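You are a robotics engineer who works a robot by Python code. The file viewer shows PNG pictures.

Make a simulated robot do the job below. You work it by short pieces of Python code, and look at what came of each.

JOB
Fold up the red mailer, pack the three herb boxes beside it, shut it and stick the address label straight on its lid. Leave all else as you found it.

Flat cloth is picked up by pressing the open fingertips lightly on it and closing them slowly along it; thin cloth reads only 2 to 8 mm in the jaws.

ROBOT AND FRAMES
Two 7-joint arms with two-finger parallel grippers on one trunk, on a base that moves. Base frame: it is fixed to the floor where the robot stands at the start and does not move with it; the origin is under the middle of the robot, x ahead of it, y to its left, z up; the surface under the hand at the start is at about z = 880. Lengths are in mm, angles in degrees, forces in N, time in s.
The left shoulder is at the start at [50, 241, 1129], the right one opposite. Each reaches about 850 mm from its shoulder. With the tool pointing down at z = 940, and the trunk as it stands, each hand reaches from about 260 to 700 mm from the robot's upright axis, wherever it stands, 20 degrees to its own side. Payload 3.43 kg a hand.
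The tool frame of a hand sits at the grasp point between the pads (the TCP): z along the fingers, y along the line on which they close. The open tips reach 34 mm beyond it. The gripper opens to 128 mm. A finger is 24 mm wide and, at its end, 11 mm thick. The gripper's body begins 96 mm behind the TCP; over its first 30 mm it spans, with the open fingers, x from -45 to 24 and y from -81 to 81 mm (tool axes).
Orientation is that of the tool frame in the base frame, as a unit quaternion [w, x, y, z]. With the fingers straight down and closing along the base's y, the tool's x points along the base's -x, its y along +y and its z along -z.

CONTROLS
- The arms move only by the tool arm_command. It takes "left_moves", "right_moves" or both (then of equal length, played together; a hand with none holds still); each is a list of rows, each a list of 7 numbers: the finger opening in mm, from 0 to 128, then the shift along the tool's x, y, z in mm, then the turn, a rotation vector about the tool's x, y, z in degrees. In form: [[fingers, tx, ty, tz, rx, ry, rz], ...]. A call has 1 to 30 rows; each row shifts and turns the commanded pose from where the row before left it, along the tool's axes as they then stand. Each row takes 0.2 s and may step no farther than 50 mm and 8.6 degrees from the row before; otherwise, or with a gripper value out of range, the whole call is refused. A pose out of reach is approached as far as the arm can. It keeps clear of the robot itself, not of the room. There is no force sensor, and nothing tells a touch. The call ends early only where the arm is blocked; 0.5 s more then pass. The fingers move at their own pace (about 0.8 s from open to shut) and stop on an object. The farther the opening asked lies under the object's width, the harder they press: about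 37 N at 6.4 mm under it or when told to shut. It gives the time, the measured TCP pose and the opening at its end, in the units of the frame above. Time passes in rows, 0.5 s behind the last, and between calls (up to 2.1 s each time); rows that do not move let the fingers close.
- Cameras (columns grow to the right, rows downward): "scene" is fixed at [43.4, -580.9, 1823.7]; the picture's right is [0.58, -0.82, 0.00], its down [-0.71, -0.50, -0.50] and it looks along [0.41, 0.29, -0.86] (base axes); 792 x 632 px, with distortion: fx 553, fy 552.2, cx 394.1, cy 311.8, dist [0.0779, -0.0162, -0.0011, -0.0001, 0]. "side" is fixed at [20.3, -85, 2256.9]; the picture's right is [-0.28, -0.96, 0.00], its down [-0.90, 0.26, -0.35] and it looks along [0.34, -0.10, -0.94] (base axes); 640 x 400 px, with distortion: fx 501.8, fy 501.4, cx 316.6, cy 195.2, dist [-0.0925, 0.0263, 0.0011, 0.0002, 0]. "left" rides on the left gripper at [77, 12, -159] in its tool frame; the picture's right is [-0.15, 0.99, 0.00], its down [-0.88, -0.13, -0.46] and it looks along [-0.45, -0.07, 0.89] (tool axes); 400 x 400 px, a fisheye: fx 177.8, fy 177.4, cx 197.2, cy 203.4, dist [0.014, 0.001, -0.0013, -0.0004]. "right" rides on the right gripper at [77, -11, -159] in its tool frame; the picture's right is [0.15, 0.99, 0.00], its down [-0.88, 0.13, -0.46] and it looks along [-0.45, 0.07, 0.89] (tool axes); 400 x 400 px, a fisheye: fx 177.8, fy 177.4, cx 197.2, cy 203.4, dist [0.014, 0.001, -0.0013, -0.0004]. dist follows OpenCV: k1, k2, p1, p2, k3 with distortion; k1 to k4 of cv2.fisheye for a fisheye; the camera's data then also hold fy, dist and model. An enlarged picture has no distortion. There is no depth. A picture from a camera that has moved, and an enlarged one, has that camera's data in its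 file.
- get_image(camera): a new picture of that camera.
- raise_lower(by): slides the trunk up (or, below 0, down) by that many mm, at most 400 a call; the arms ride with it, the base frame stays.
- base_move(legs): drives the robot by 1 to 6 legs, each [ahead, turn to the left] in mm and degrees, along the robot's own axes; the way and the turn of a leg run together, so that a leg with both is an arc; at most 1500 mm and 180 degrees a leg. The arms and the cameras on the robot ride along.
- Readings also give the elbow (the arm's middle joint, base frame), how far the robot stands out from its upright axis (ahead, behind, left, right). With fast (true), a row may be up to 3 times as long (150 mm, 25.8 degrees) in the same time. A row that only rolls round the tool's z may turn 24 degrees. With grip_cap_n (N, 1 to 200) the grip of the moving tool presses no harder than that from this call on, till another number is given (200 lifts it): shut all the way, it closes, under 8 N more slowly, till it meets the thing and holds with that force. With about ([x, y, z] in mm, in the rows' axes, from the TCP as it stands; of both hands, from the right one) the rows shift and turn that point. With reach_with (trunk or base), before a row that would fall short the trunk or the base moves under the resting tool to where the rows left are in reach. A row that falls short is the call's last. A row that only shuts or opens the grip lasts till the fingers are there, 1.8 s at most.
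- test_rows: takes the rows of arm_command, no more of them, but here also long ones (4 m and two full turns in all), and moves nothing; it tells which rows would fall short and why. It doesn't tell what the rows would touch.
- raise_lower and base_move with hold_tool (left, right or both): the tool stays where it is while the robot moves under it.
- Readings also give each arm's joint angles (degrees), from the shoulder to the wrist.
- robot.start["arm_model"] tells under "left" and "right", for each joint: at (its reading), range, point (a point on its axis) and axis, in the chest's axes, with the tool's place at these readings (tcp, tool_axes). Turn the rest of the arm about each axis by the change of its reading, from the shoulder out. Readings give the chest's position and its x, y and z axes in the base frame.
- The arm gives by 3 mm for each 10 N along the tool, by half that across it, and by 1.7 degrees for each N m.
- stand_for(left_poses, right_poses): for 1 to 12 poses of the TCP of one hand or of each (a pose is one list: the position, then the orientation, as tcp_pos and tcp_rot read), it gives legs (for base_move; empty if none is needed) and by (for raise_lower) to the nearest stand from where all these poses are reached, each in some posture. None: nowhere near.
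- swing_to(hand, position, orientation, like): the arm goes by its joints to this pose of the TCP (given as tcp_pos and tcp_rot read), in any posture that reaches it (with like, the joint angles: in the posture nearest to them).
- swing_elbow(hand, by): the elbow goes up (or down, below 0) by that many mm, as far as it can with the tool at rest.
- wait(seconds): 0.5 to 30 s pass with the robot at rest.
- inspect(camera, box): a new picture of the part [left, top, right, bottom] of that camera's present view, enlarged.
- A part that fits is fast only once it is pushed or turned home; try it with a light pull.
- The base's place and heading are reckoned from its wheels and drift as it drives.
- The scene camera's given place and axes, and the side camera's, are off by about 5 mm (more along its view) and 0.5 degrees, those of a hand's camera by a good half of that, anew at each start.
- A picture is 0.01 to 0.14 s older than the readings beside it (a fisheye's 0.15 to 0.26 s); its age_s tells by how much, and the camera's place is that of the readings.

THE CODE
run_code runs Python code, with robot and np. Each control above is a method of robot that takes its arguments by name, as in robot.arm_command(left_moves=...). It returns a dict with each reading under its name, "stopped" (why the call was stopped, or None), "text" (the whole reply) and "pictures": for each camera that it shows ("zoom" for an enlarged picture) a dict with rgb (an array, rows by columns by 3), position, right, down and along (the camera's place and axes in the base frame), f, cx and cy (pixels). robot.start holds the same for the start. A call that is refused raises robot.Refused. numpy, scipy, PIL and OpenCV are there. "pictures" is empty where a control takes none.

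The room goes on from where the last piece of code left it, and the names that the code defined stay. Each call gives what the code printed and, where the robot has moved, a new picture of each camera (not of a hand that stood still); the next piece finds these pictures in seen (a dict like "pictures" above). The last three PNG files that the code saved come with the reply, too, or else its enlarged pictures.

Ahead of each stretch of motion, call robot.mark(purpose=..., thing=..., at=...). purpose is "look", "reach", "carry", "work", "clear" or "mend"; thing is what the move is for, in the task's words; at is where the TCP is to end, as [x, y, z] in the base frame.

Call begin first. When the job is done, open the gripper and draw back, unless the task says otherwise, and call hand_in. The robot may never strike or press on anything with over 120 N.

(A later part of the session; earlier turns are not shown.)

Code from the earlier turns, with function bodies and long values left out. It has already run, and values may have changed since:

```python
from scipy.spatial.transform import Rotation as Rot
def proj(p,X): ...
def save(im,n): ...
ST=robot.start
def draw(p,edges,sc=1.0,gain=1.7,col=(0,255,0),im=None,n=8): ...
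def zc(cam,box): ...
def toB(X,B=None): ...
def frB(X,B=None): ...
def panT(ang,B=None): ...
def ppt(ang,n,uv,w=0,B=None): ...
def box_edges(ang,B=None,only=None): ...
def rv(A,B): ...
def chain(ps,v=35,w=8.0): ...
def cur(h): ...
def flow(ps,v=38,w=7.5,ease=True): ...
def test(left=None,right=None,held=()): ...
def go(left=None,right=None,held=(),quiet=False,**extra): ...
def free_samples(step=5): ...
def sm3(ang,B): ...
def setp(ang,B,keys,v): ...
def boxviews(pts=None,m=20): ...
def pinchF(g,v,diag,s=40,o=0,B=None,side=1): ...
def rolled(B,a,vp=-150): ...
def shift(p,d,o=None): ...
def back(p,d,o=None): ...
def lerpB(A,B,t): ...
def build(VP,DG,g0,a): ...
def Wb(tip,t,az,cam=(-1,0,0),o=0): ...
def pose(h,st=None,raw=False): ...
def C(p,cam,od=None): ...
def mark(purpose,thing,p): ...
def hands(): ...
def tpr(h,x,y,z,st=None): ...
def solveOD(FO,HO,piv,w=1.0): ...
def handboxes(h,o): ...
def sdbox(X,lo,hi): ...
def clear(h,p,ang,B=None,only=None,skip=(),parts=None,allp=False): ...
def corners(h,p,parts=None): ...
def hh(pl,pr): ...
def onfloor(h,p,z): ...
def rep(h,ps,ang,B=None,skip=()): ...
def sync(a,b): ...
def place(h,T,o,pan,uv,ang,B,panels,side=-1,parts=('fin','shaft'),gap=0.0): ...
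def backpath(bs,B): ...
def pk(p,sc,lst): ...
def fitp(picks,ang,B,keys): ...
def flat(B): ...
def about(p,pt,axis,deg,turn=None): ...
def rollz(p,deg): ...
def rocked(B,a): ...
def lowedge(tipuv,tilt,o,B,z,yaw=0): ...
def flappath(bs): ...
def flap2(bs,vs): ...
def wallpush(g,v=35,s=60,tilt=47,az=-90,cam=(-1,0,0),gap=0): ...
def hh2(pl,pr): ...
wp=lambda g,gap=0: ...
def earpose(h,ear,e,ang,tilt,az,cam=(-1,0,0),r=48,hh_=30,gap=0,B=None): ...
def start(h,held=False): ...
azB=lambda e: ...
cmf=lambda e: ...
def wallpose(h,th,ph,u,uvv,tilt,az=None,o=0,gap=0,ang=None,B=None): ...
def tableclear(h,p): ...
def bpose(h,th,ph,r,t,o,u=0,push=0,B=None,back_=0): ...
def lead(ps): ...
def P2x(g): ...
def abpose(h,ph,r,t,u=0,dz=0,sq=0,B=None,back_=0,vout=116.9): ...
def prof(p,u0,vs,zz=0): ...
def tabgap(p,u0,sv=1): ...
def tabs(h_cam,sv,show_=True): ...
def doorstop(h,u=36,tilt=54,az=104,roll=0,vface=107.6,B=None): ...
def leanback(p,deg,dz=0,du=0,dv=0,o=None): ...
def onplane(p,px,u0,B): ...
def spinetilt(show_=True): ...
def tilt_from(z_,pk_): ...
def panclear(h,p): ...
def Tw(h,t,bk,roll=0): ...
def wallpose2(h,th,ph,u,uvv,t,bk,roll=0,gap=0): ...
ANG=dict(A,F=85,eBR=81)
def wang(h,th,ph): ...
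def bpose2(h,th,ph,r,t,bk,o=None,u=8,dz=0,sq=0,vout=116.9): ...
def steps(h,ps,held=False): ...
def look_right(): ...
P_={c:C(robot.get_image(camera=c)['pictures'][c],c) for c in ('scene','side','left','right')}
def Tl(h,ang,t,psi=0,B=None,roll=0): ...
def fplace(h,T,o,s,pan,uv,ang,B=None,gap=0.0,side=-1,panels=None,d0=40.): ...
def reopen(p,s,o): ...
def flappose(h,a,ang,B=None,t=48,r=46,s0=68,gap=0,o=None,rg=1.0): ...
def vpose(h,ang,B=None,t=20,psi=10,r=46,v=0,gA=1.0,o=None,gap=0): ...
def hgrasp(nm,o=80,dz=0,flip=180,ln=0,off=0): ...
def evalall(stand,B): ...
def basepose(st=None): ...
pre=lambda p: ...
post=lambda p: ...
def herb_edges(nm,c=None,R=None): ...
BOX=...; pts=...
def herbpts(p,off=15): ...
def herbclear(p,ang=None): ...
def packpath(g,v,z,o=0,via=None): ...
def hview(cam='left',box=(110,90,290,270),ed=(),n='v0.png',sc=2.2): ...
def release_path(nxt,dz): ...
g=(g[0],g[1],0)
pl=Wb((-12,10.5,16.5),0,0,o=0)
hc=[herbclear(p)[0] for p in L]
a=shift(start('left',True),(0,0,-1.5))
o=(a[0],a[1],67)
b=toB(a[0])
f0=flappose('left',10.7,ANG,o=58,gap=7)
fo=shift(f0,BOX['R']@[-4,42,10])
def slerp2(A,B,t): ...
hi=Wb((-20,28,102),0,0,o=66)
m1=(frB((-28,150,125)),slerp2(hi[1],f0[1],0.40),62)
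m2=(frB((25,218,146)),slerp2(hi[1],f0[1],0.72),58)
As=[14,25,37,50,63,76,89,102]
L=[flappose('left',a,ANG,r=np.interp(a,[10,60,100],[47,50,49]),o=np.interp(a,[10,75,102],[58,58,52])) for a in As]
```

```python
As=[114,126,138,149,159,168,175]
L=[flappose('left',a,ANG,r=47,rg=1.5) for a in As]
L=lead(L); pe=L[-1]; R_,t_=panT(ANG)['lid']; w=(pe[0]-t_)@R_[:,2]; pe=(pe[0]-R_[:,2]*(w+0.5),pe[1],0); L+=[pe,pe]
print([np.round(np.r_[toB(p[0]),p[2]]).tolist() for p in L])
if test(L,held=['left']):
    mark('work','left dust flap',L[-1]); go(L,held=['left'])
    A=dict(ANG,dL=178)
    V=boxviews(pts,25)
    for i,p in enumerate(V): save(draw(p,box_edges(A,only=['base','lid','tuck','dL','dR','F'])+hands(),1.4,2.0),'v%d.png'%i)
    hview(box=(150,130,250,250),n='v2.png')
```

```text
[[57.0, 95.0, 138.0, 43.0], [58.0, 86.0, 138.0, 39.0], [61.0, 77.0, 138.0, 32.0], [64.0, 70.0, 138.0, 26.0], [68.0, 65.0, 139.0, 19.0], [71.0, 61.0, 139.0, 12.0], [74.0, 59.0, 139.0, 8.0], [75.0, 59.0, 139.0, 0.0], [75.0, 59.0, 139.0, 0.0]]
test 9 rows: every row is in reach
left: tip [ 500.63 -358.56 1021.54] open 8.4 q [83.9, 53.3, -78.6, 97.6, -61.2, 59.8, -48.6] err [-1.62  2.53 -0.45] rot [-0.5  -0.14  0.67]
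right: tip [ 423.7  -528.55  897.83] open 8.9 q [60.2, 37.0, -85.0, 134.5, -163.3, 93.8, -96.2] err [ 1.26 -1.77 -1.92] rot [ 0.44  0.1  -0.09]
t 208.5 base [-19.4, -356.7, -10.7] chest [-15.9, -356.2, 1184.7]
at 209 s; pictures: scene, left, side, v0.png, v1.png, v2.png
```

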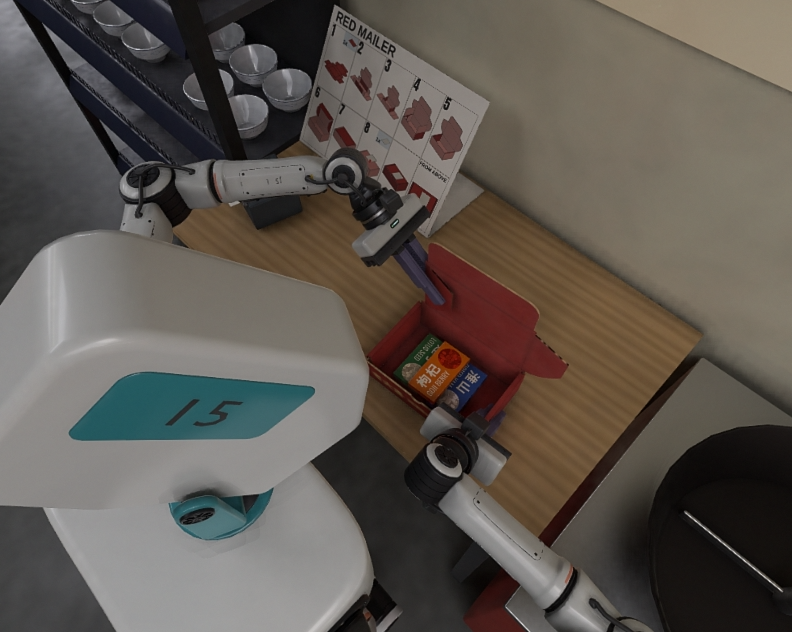

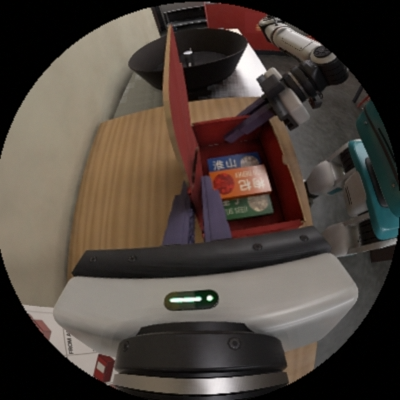

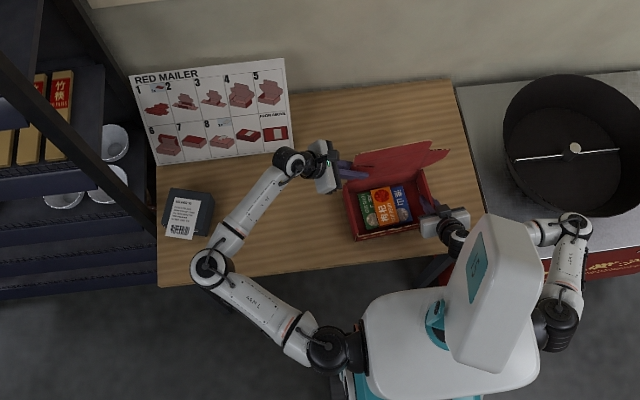

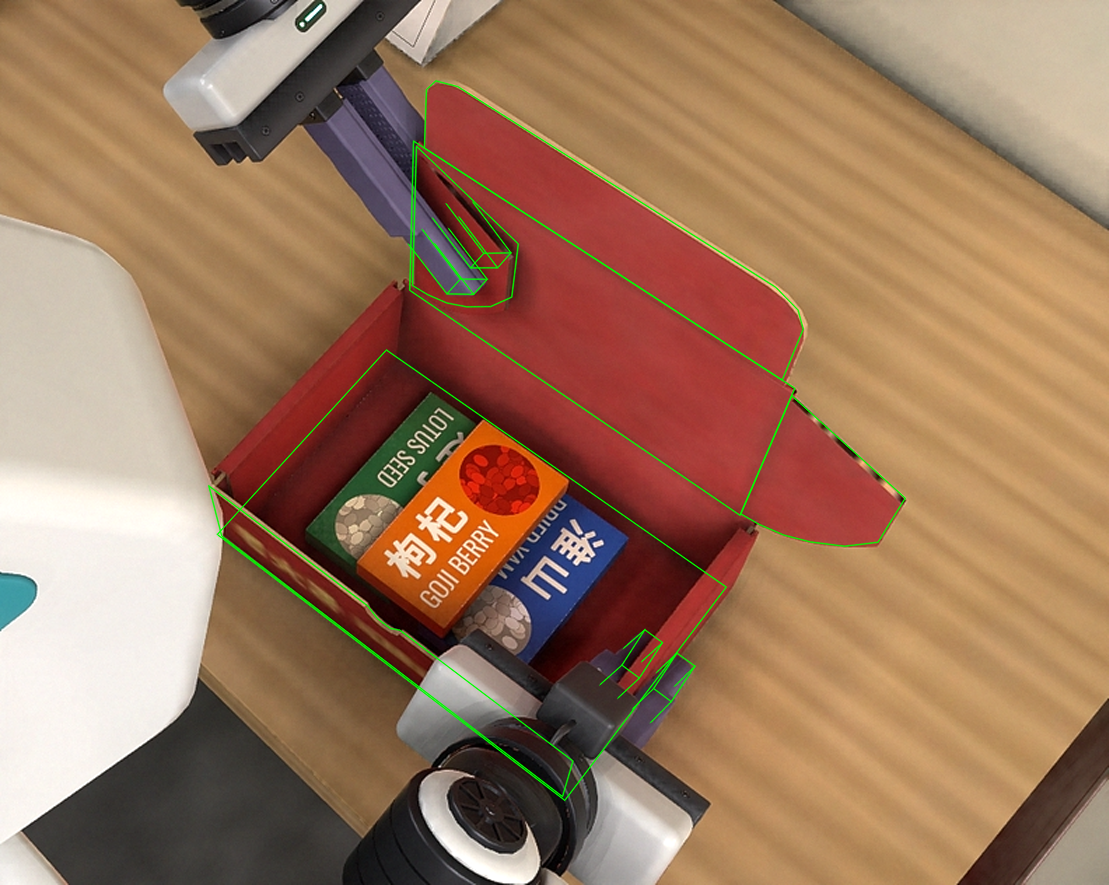

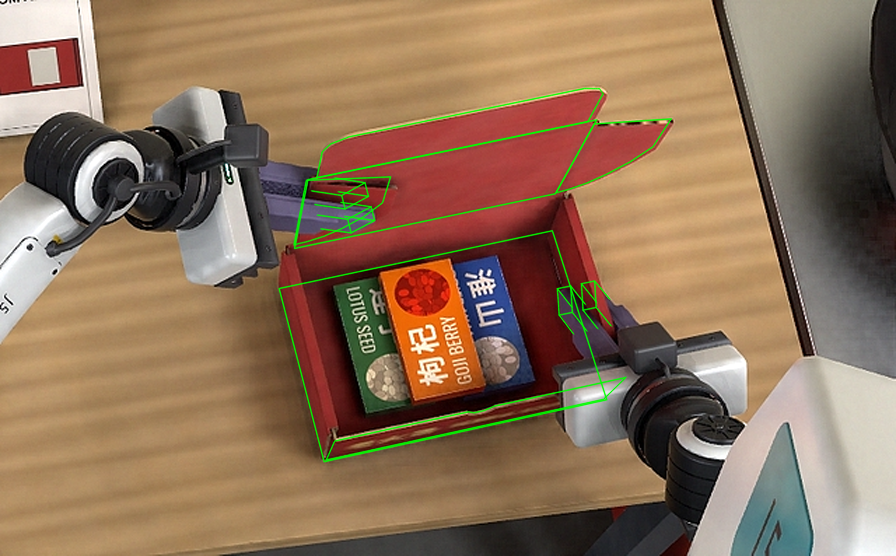

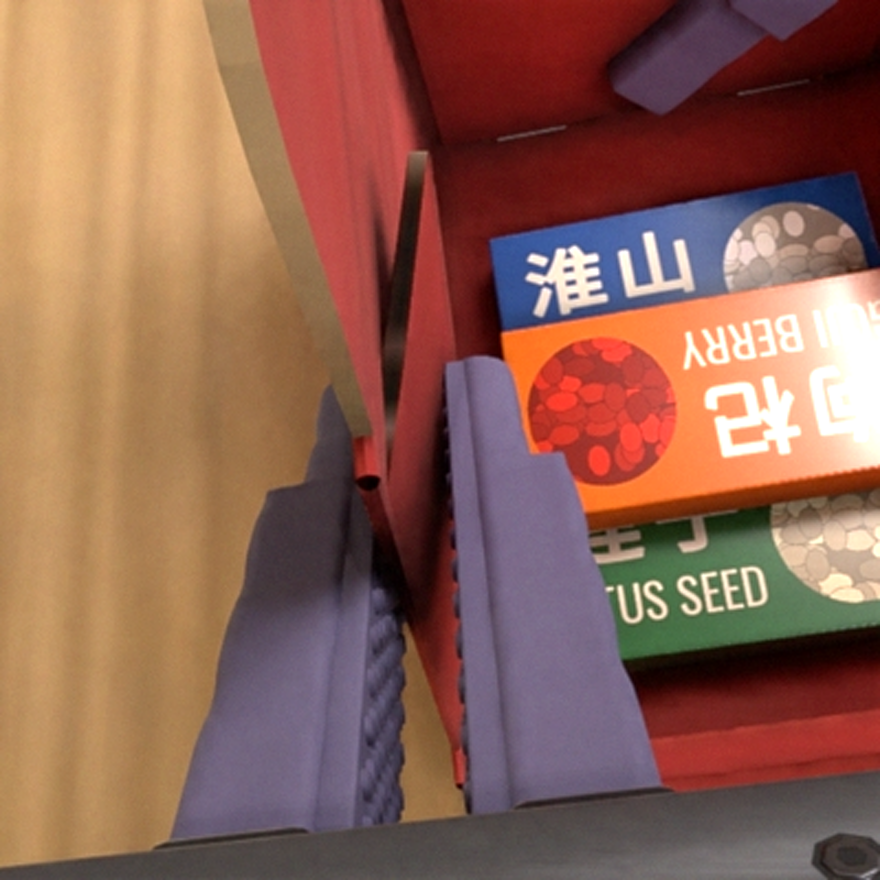

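```python
ANG['dL']=172
BOX=dict(c=BOX['c']+BOX['R']@[0.5,-1.5,0],R=BOX['R'])
a=start('right'); o=(a[0],a[1],28)
f0=flappose('right',0,ANG,o=58,gap=7); fo=shift(f0,BOX['R']@[-4,-42,10]); print(toB(f0[0]),toB(a[0]))
up=(frB((4,-113,92)),a[1],30)
m1=(frB((8,-175,122)),slerp2(a[1],f0[1],0.38),44); m2=(frB((45,-218,146)),slerp2(a[1],f0[1],0.75),56)
Rr=flow([o,shift(o,(0,0,35)),up,m1,m2,fo,f0],v=40,w=7.6)
rep('right',Rr,ANG); print(min(hh2(cur('left'),p) for p in Rr), min(panclear('right',p) for p in Rr))
if test(None,[o]+Rr) and min(clear('right',p,ANG)[0] for p in Rr)>4:
    mark('clear','right wall of the mailer',o); go(None,[o],quiet=True)
    mark('reach','right dust flap',f0); go(None,Rr,held=['right'])
    V=boxviews(pts,25)
    for i,p in enumerate(V): save(draw(p,box_edges(ANG,only=['base','lid','tuck','dL','dR','F'])+hands(),1.4,2.0),'v%d.png'%i)
```

```text
[ 127.12 -151.5   141.71] [   7.29 -110.72   15.98]
right 8:oR/shaft-1 9:oR/fin-1 14:sR/fin+1 21:iR/fin+1 27:iR/fin+1 34:oR/fin+1 41:sR/fin+1 46:dR/fin+1 42:dR/fin+1 36:dR/fin+1 30:dR/fin+1 30:dR/fin+1 26:dR/fin+1 24:dR/fin+1 27:dR/fin+1 34:dR/fin+1 36:dR/fin-1 26:dR/fin-1 18:dR/fin-1 9:dR/fin-1 7:dR/shaft-1
(156, 'fin+1', 'fin+1') 145
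test 22 rows: every row is in reach
left: tip [ 502.22 -360.48 1022.06] open 8.0 q [85.6, 53.7, -80.9, 98.2, -60.6, 58.0, -48.2] err [-0.04  0.61  0.07] rot [0.17 0.09 0.17]
right: tip [ 538.3  -575.64 1025.48] open 61.0 q [74.5, 30.1, -49.3, 56.3, -73.8, 93.0, -72.6] err [-1.34  0.89  0.77] rot [-0.06  0.13 -0.19]
t 214.5 base [-19.4, -356.7, -10.7] chest [-16.9, -356.5, 1183.8]
at 214 s; pictures: scene, right, side, v0.png, v1.png
```

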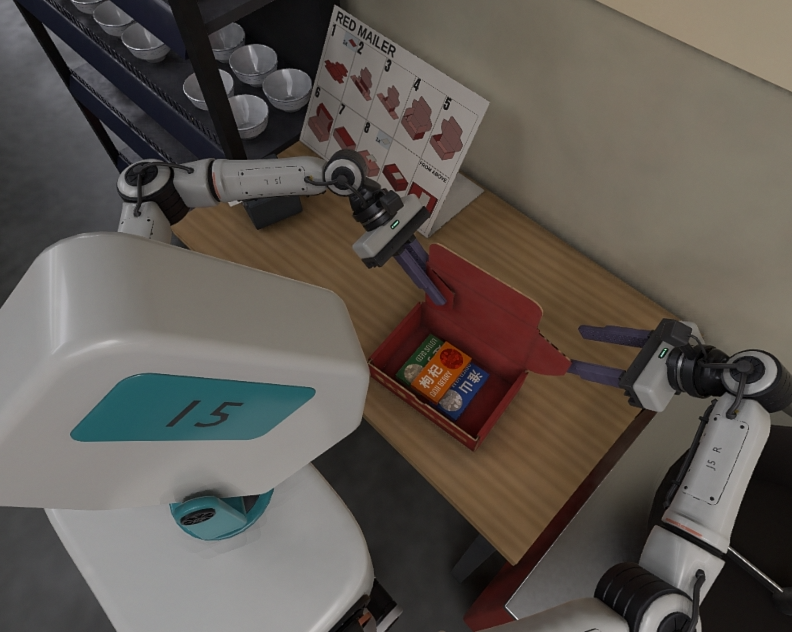

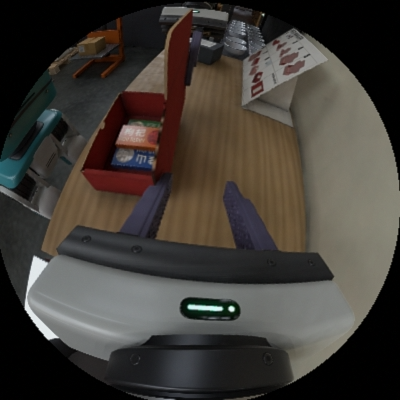

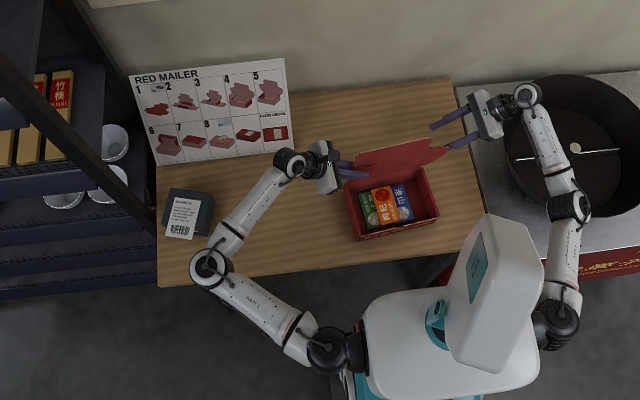

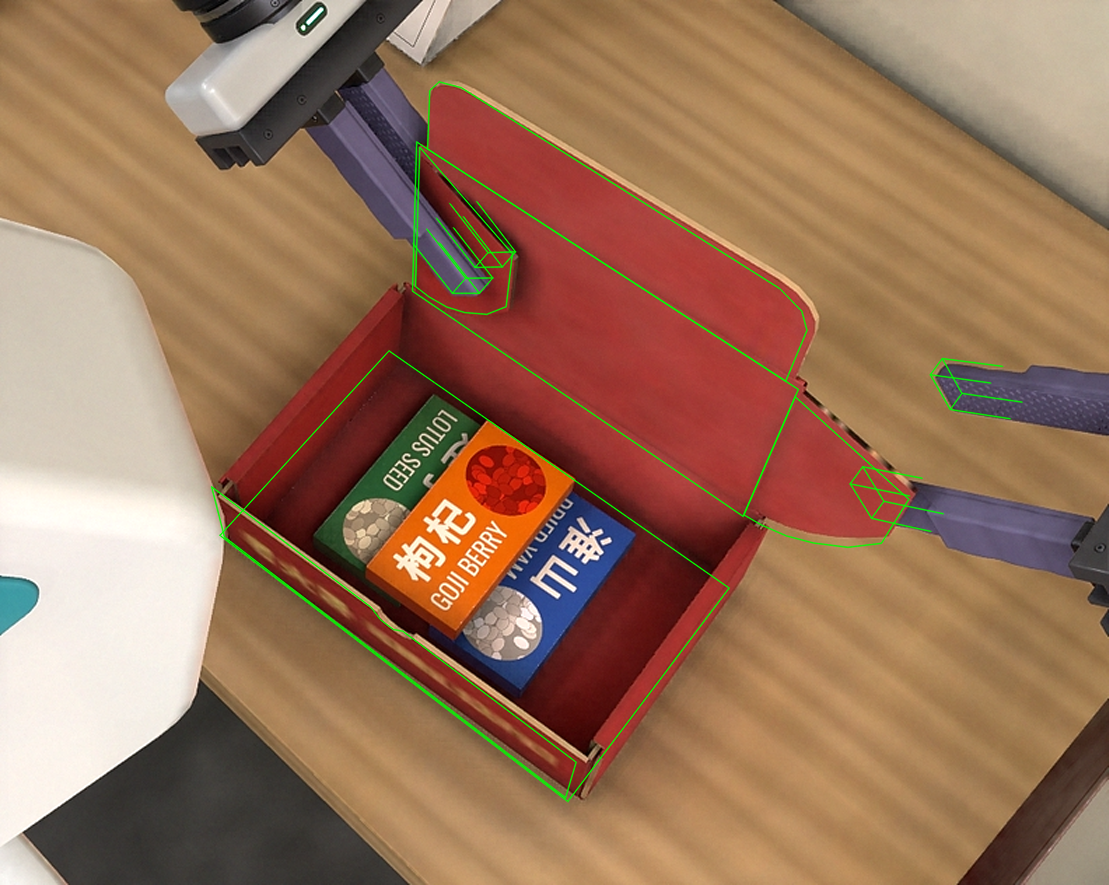

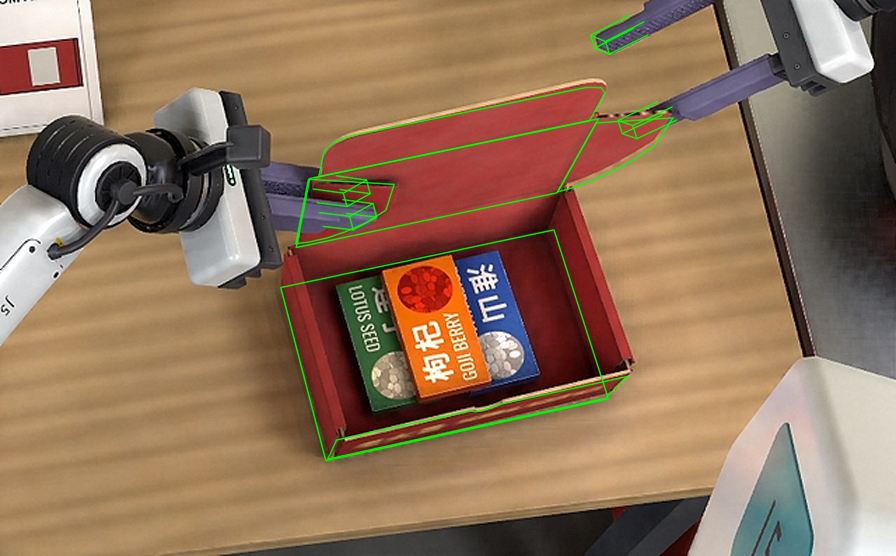

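```python
As=[3,14,25,37,50,63,76,89,102]
Rr=[flappose('right',a,ANG,r=np.interp(a,[10,60,100],[47,50,49]),o=np.interp(a,[10,75,102],[58,58,52])) for a in As]
if test(None,Rr):
    mark('work','right dust flap',Rr[-1]); go(None,Rr)
    A=dict(ANG,dR=102)
    V=boxviews(pts,25)
    for i,p in enumerate(V): save(draw(p,box_edges(A,only=['base','lid','tuck','dL','dR','F'])+hands(),1.4,2.0),'v%d.png'%i)
    hview('right',box=(100,90,270,260),ed=box_edges(A,only=['lid','dR']),n='v2.png')
```

```text
test 9 rows: every row is in reach
left: tip [ 500.42 -360.11 1021.01] open 8.0 q [85.5, 53.6, -80.8, 97.9, -60.2, 58.5, -48.7] err [-1.83  0.98 -0.99] rot [-0.14  0.21  0.29]
right: tip [ 472.27 -524.58 1021.62] open 52.3 q [65.8, 38.5, -48.0, 84.4, -72.7, 84.9, -57.3] err [-1.37  0.1   0.55] rot [-0.02  0.23 -0.07]
t 216.8 base [-19.4, -356.7, -10.7] chest [-17.0, -356.5, 1183.8]
at 217 s; pictures: scene, right, side, v0.png, v1.png, v2.png
```

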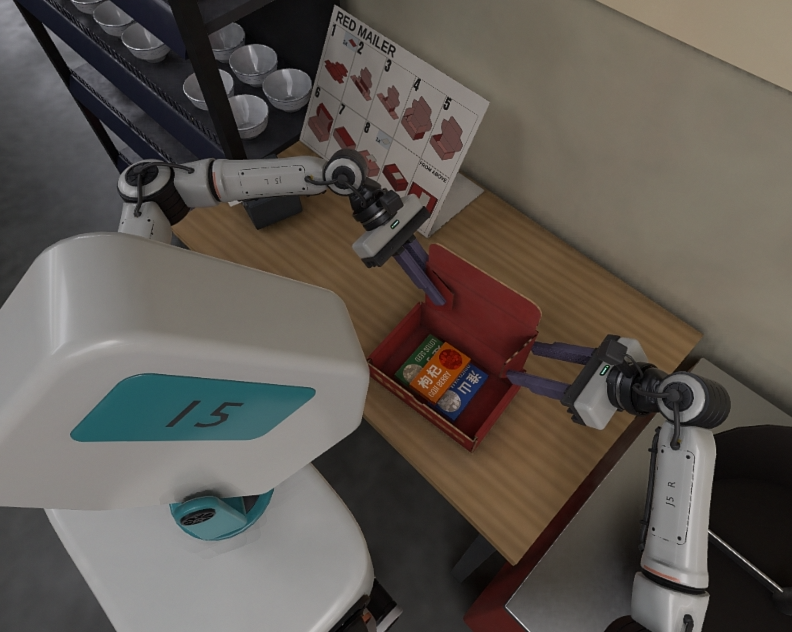

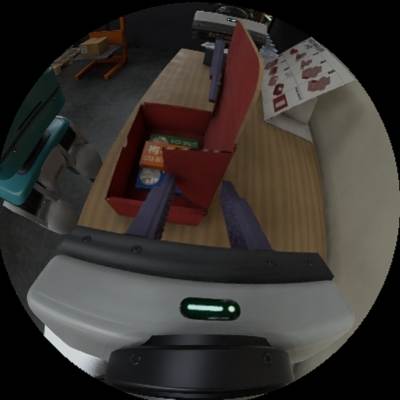

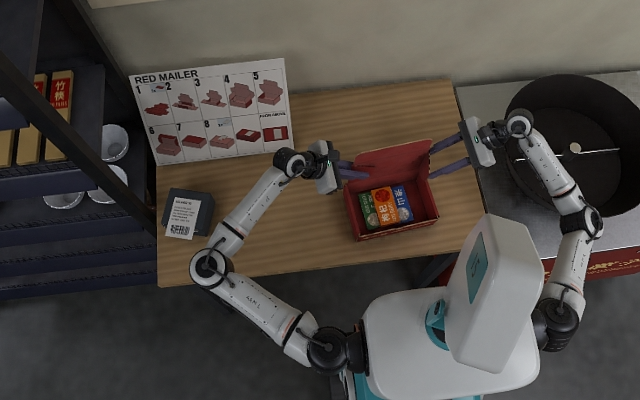

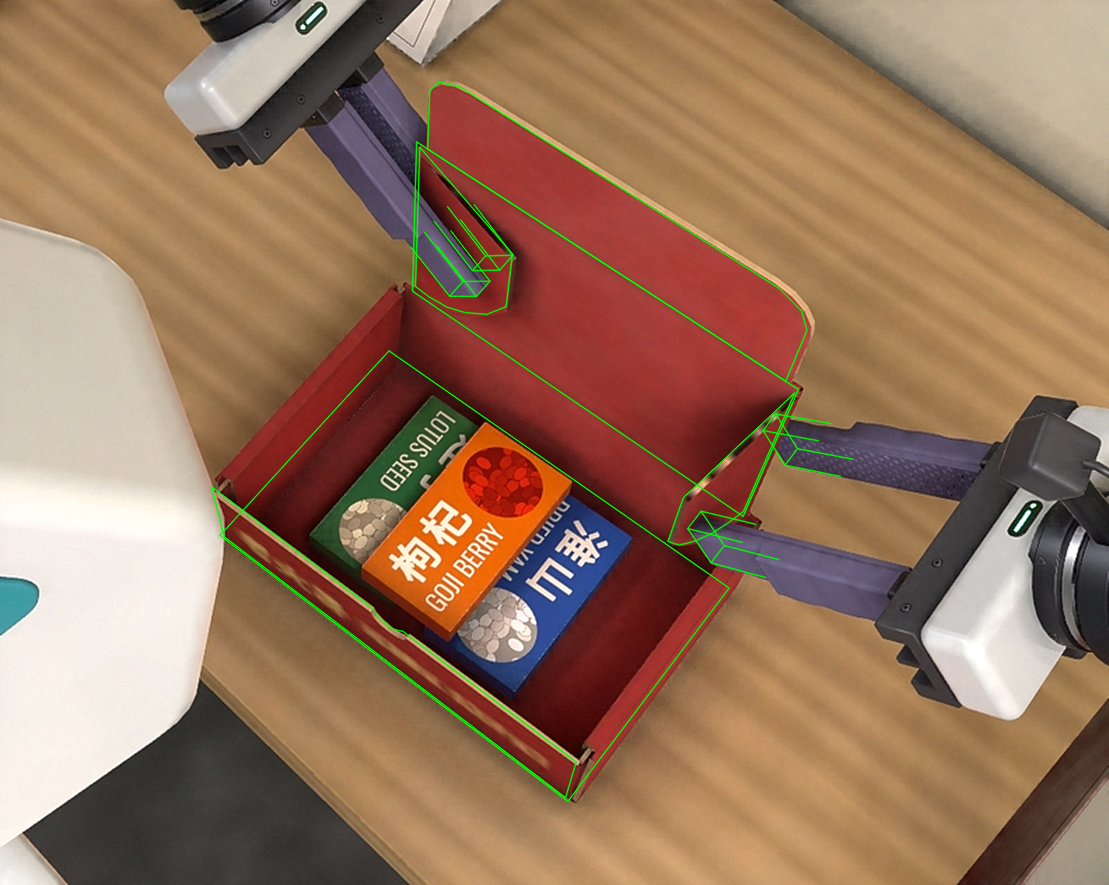

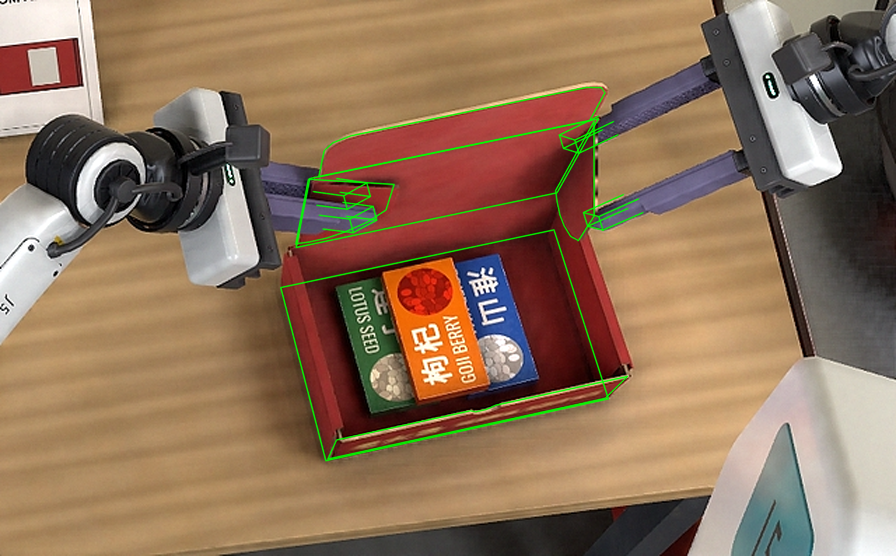

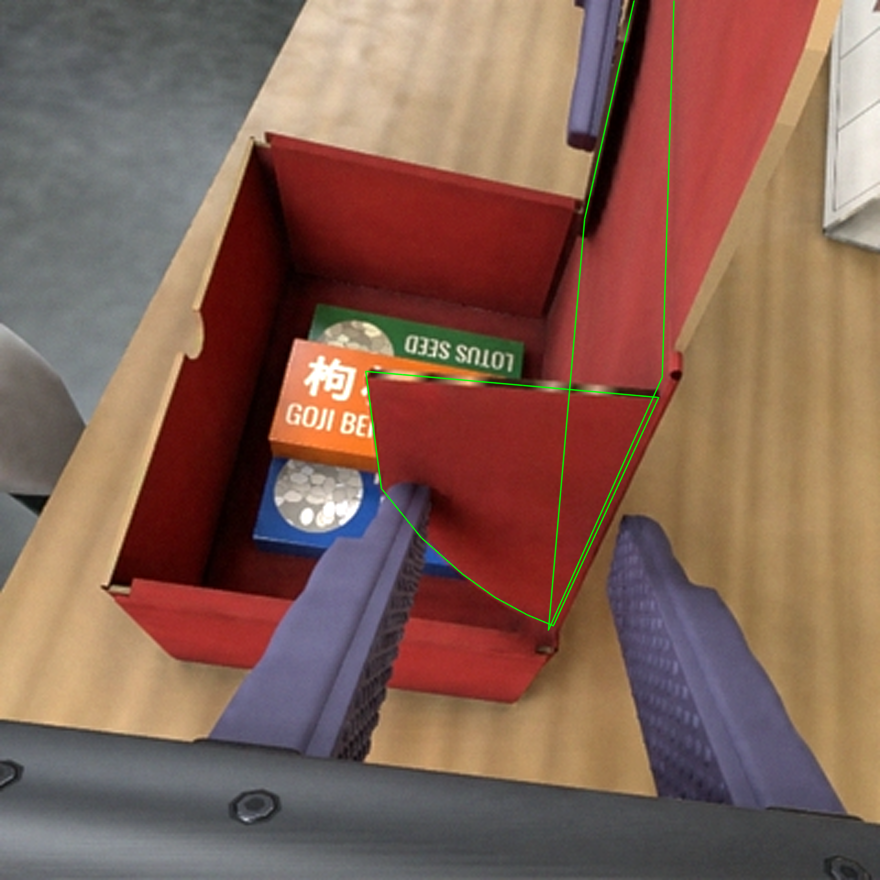

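```python
As=[114,126,138,149,159,167,172]
Rr=[flappose('right',a,ANG,r=47,rg=1.5) for a in As]
Rr=lead(Rr); pe=Rr[-1]; R_,t_=panT(ANG)['lid']; w=(pe[0]-t_)@R_[:,2]; pe=(pe[0]-R_[:,2]*(w-1.0),pe[1],0); Rr+=[pe,pe]
print([np.round(np.r_[toB(p[0]),p[2]]).tolist() for p in Rr], hh2(cur('left'),pe))
if test(None,Rr,held=['right']):
    mark('work','right dust flap',Rr[-1]); go(None,Rr,held=['right'])
    ANG['dR']=172
    V=boxviews(pts,25)
    for i,p in enumerate(V): save(draw(p,box_edges(ANG,only=['base','lid','tuck','dL','dR','F'])+hands(),1.4,2.0),'v%d.png'%i)
```

```text
[[57.0, -95.0, 138.0, 43.0], [58.0, -86.0, 138.0, 39.0], [61.0, -77.0, 138.0, 33.0], [64.0, -70.0, 138.0, 26.0], [68.0, -65.0, 139.0, 19.0], [71.0, -61.0, 139.0, 13.0], [73.0, -60.0, 139.0, 11.0], [74.0, -60.0, 139.0, 0.0], [74.0, -60.0, 139.0, 0.0]] (106, 'fin+1', 'fin+1')
test 9 rows: every row is in reach
left: tip [ 499.89 -358.43 1022.12] open 8.0 q [85.5, 53.7, -80.7, 97.7, -59.9, 58.9, -49.0] err [-2.37  2.66  0.13] rot [-0.4   0.03  0.45]
right: tip [ 491.89 -481.63 1022.26] open 8.5 q [68.4, 31.6, -50.5, 80.3, -75.4, 83.5, -55.5] err [-0.94 -0.1   0.35] rot [ 0.58  0.13 -0.43]
t 218.9 base [-19.4, -356.7, -10.7] chest [-17.1, -356.6, 1183.8]
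at 219 s; pictures: scene, right, side, v0.png, v1.png
```

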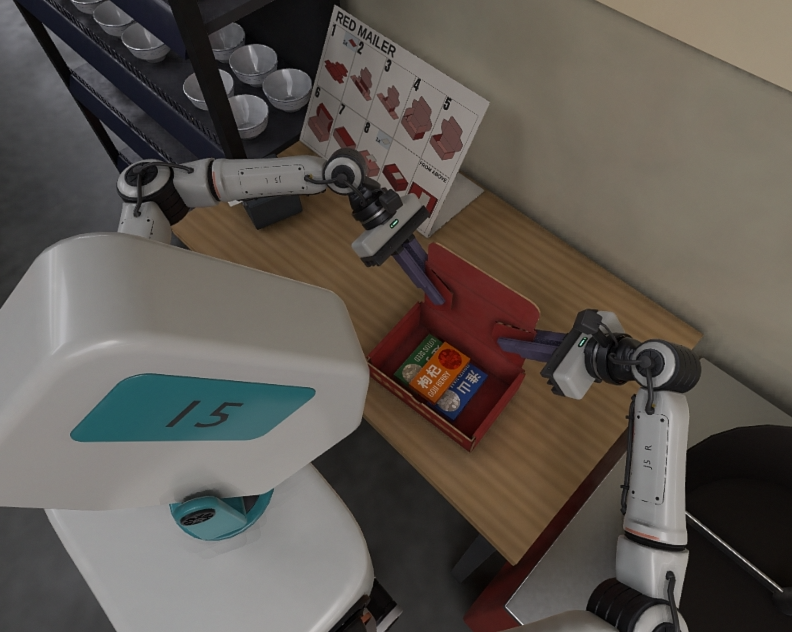

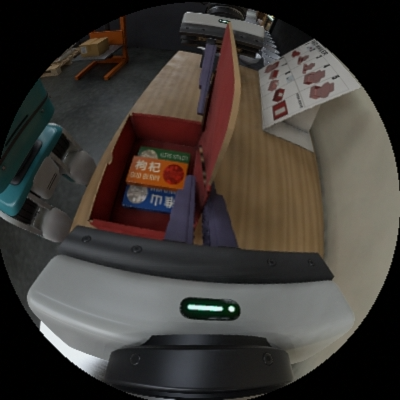

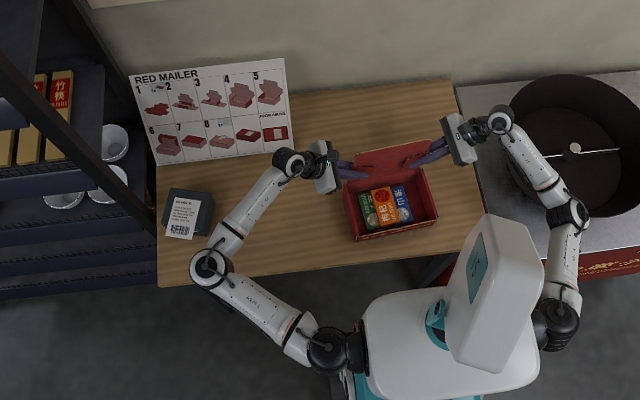

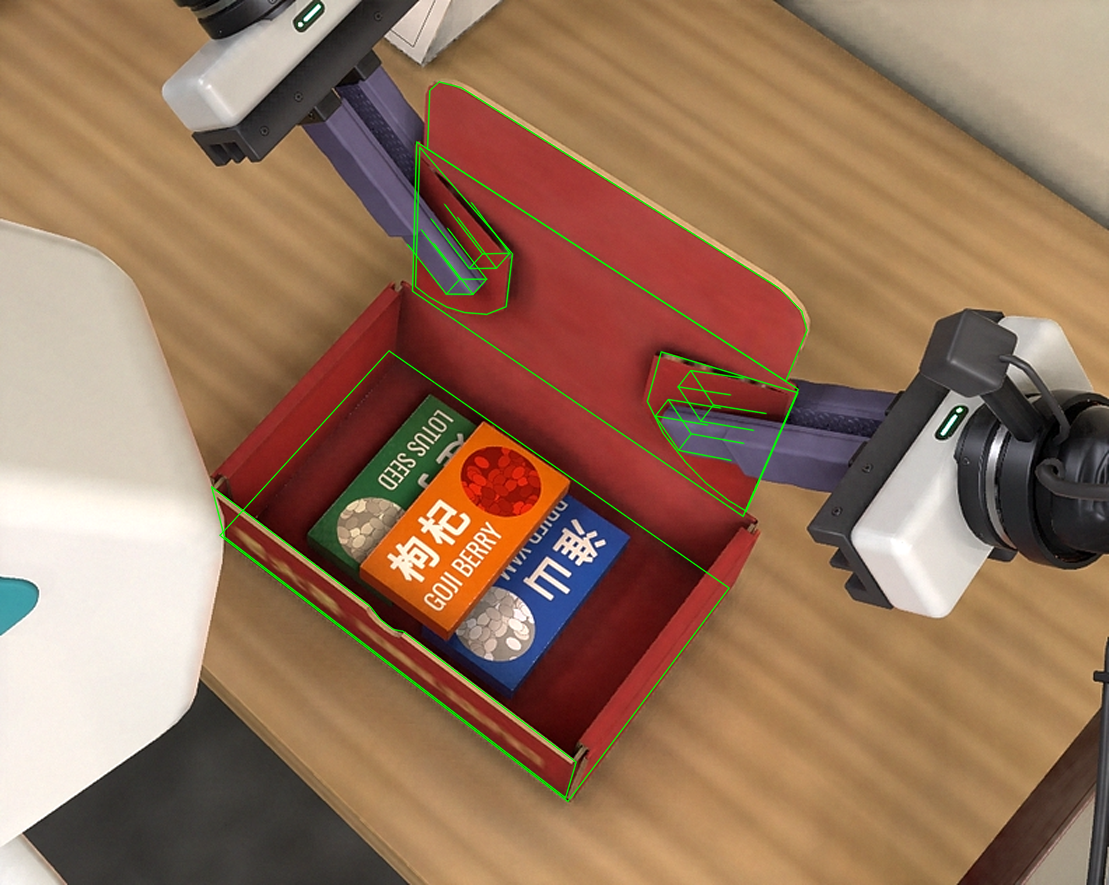

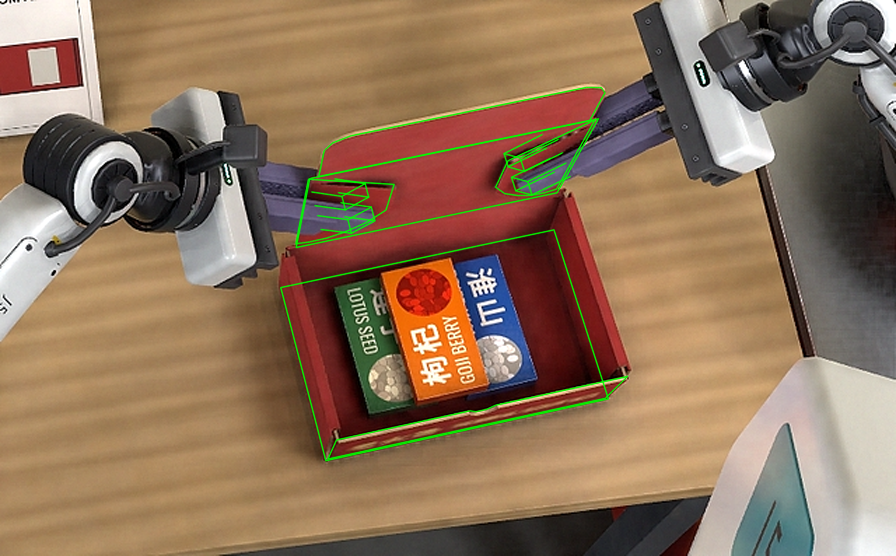

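```python
a=start('left'); o=(a[0],a[1],56)
A2=dict(ANG,dL=90,tuck=0)
arc=[flappose('left',x,ANG,r=48,o=56) for x in (135,112,90,72)]
t0=vpose('left',A2,None,18,8,r=48,v=5,o=56,gap=7); print(toB(t0[0]),toB(arc[-1][0]))
m1=(frB((92,138,170)),slerp2(arc[-1][1],t0[1],0.3),56); m2=(frB((128,100,225)),slerp2(arc[-1][1],t0[1],0.65),56)
L=chain([o]+arc,v=30)+flow([arc[-1],m1,m2,t0],v=36,w=7)
rep('left',L,A2); print(min(hh2(p,cur('right')) for p in L))
sw=[vpose('left',dict(A2,tuck=b),None,18,8,r=np.interp(b,[0,60],[48,52]),v=5,o=58) for b in (20,50,75,100)]
print(test([o]+L+sw), [np.round(toB(p[0])).tolist() for p in sw],min(hh2(p,cur('right')) for p in sw))
```

```text
[116.89   5.   261.98] [ 66.73 129.18 138.54]
left -6:dL/fin+1 -7:dL/fin+1 0:dL/fin+1 14:dL/fin+1 21:dL/fin+1 22:dL/fin+1 8:lid/fin+1 17:tuck/fin+1 17:tuck/shaft+1 14:tuck/fin+1 7:tuck/fin+1
(119, 'fin+1', 'fin+1')
test 16 rows: every row is in reach
True [[94.0, 5.0, 262.0], [69.0, 5.0, 249.0], [57.0, 5.0, 229.0], [54.0, 5.0, 208.0]] (75, 'fin-1', 'fin+1')
at 219 s; pictures: scene, side
```

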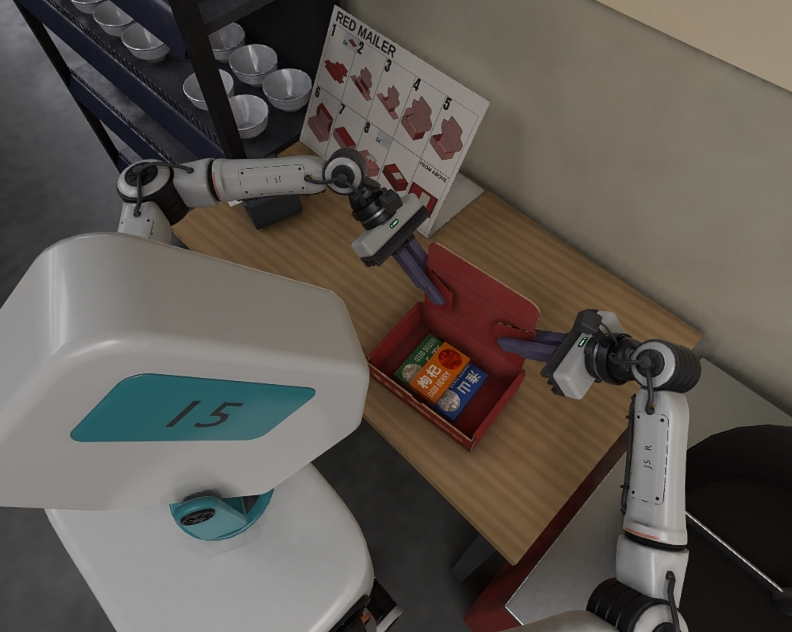

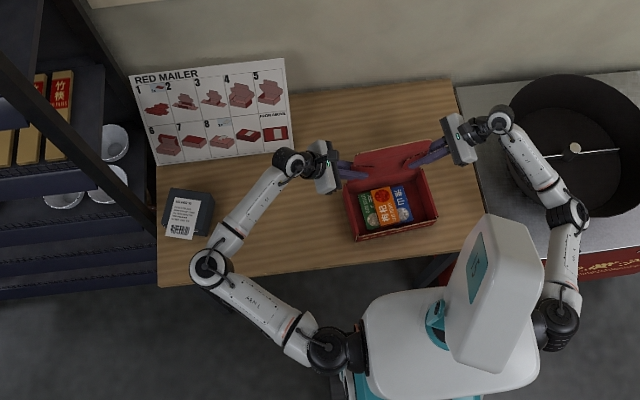

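```python
m1=(frB((98,143,168)),m1[1],56); m2=(frB((132,114,218)),m2[1],56)
L=chain([o]+arc,v=30)+flow([arc[-1],m1,m2,t0],v=36,w=7)
fine=chain(L[3:],v=6); print(min(clear('left',p,A2) for p in fine[:-8]))
if test([o]+L):
    mark('clear','left dust flap',arc[-1]); go([o]+L[:4],quiet=True)
    mark('reach','front tuck of the lid',t0); go(L[4:],held=['left'])
    ANG['dL']=90
    V=boxviews(pts,25)
    for i,p in enumerate(V): save(draw(p,box_edges(ANG,only=['base','lid','tuck','dL','dR','F'])+hands(),1.4,2.0),'v%d.png'%i)
    Rw=C(robot.get_image(camera='right')['pictures']['right'],'right'); c=proj(Rw,ppt(ANG,'dL',(220,135))[None])[0]
    hview('right',box=(float(c[0]-45),float(max(0,c[1]-45)),float(c[0]+45),float(c[1]+45)),ed=box_edges(ANG,only=['dL']),n='v2.png')
```

```text
(16.30882456805819, 'dL', 'fin+1')
test 12 rows: every row is in reach
left: tip [ 539.56 -418.08 1143.72] open 56.0 q [110.1, 10.5, -83.6, 45.7, -65.8, 100.9, -39.9] err [-0.79  1.62 -1.25] rot [-0.09 -0.05 -0.25]
right: tip [ 493.22 -479.85 1021.86] open 8.0 q [68.3, 31.7, -50.7, 81.1, -75.8, 82.8, -54.6] err [ 0.39  1.67 -0.06] rot [ 0.19 -0.13 -0.17]
t 222.9 base [-19.4, -356.7, -10.7] chest [-16.7, -356.3, 1183.8]
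at 223 s; pictures: scene, left, side, v0.png, v1.png, v2.png
```

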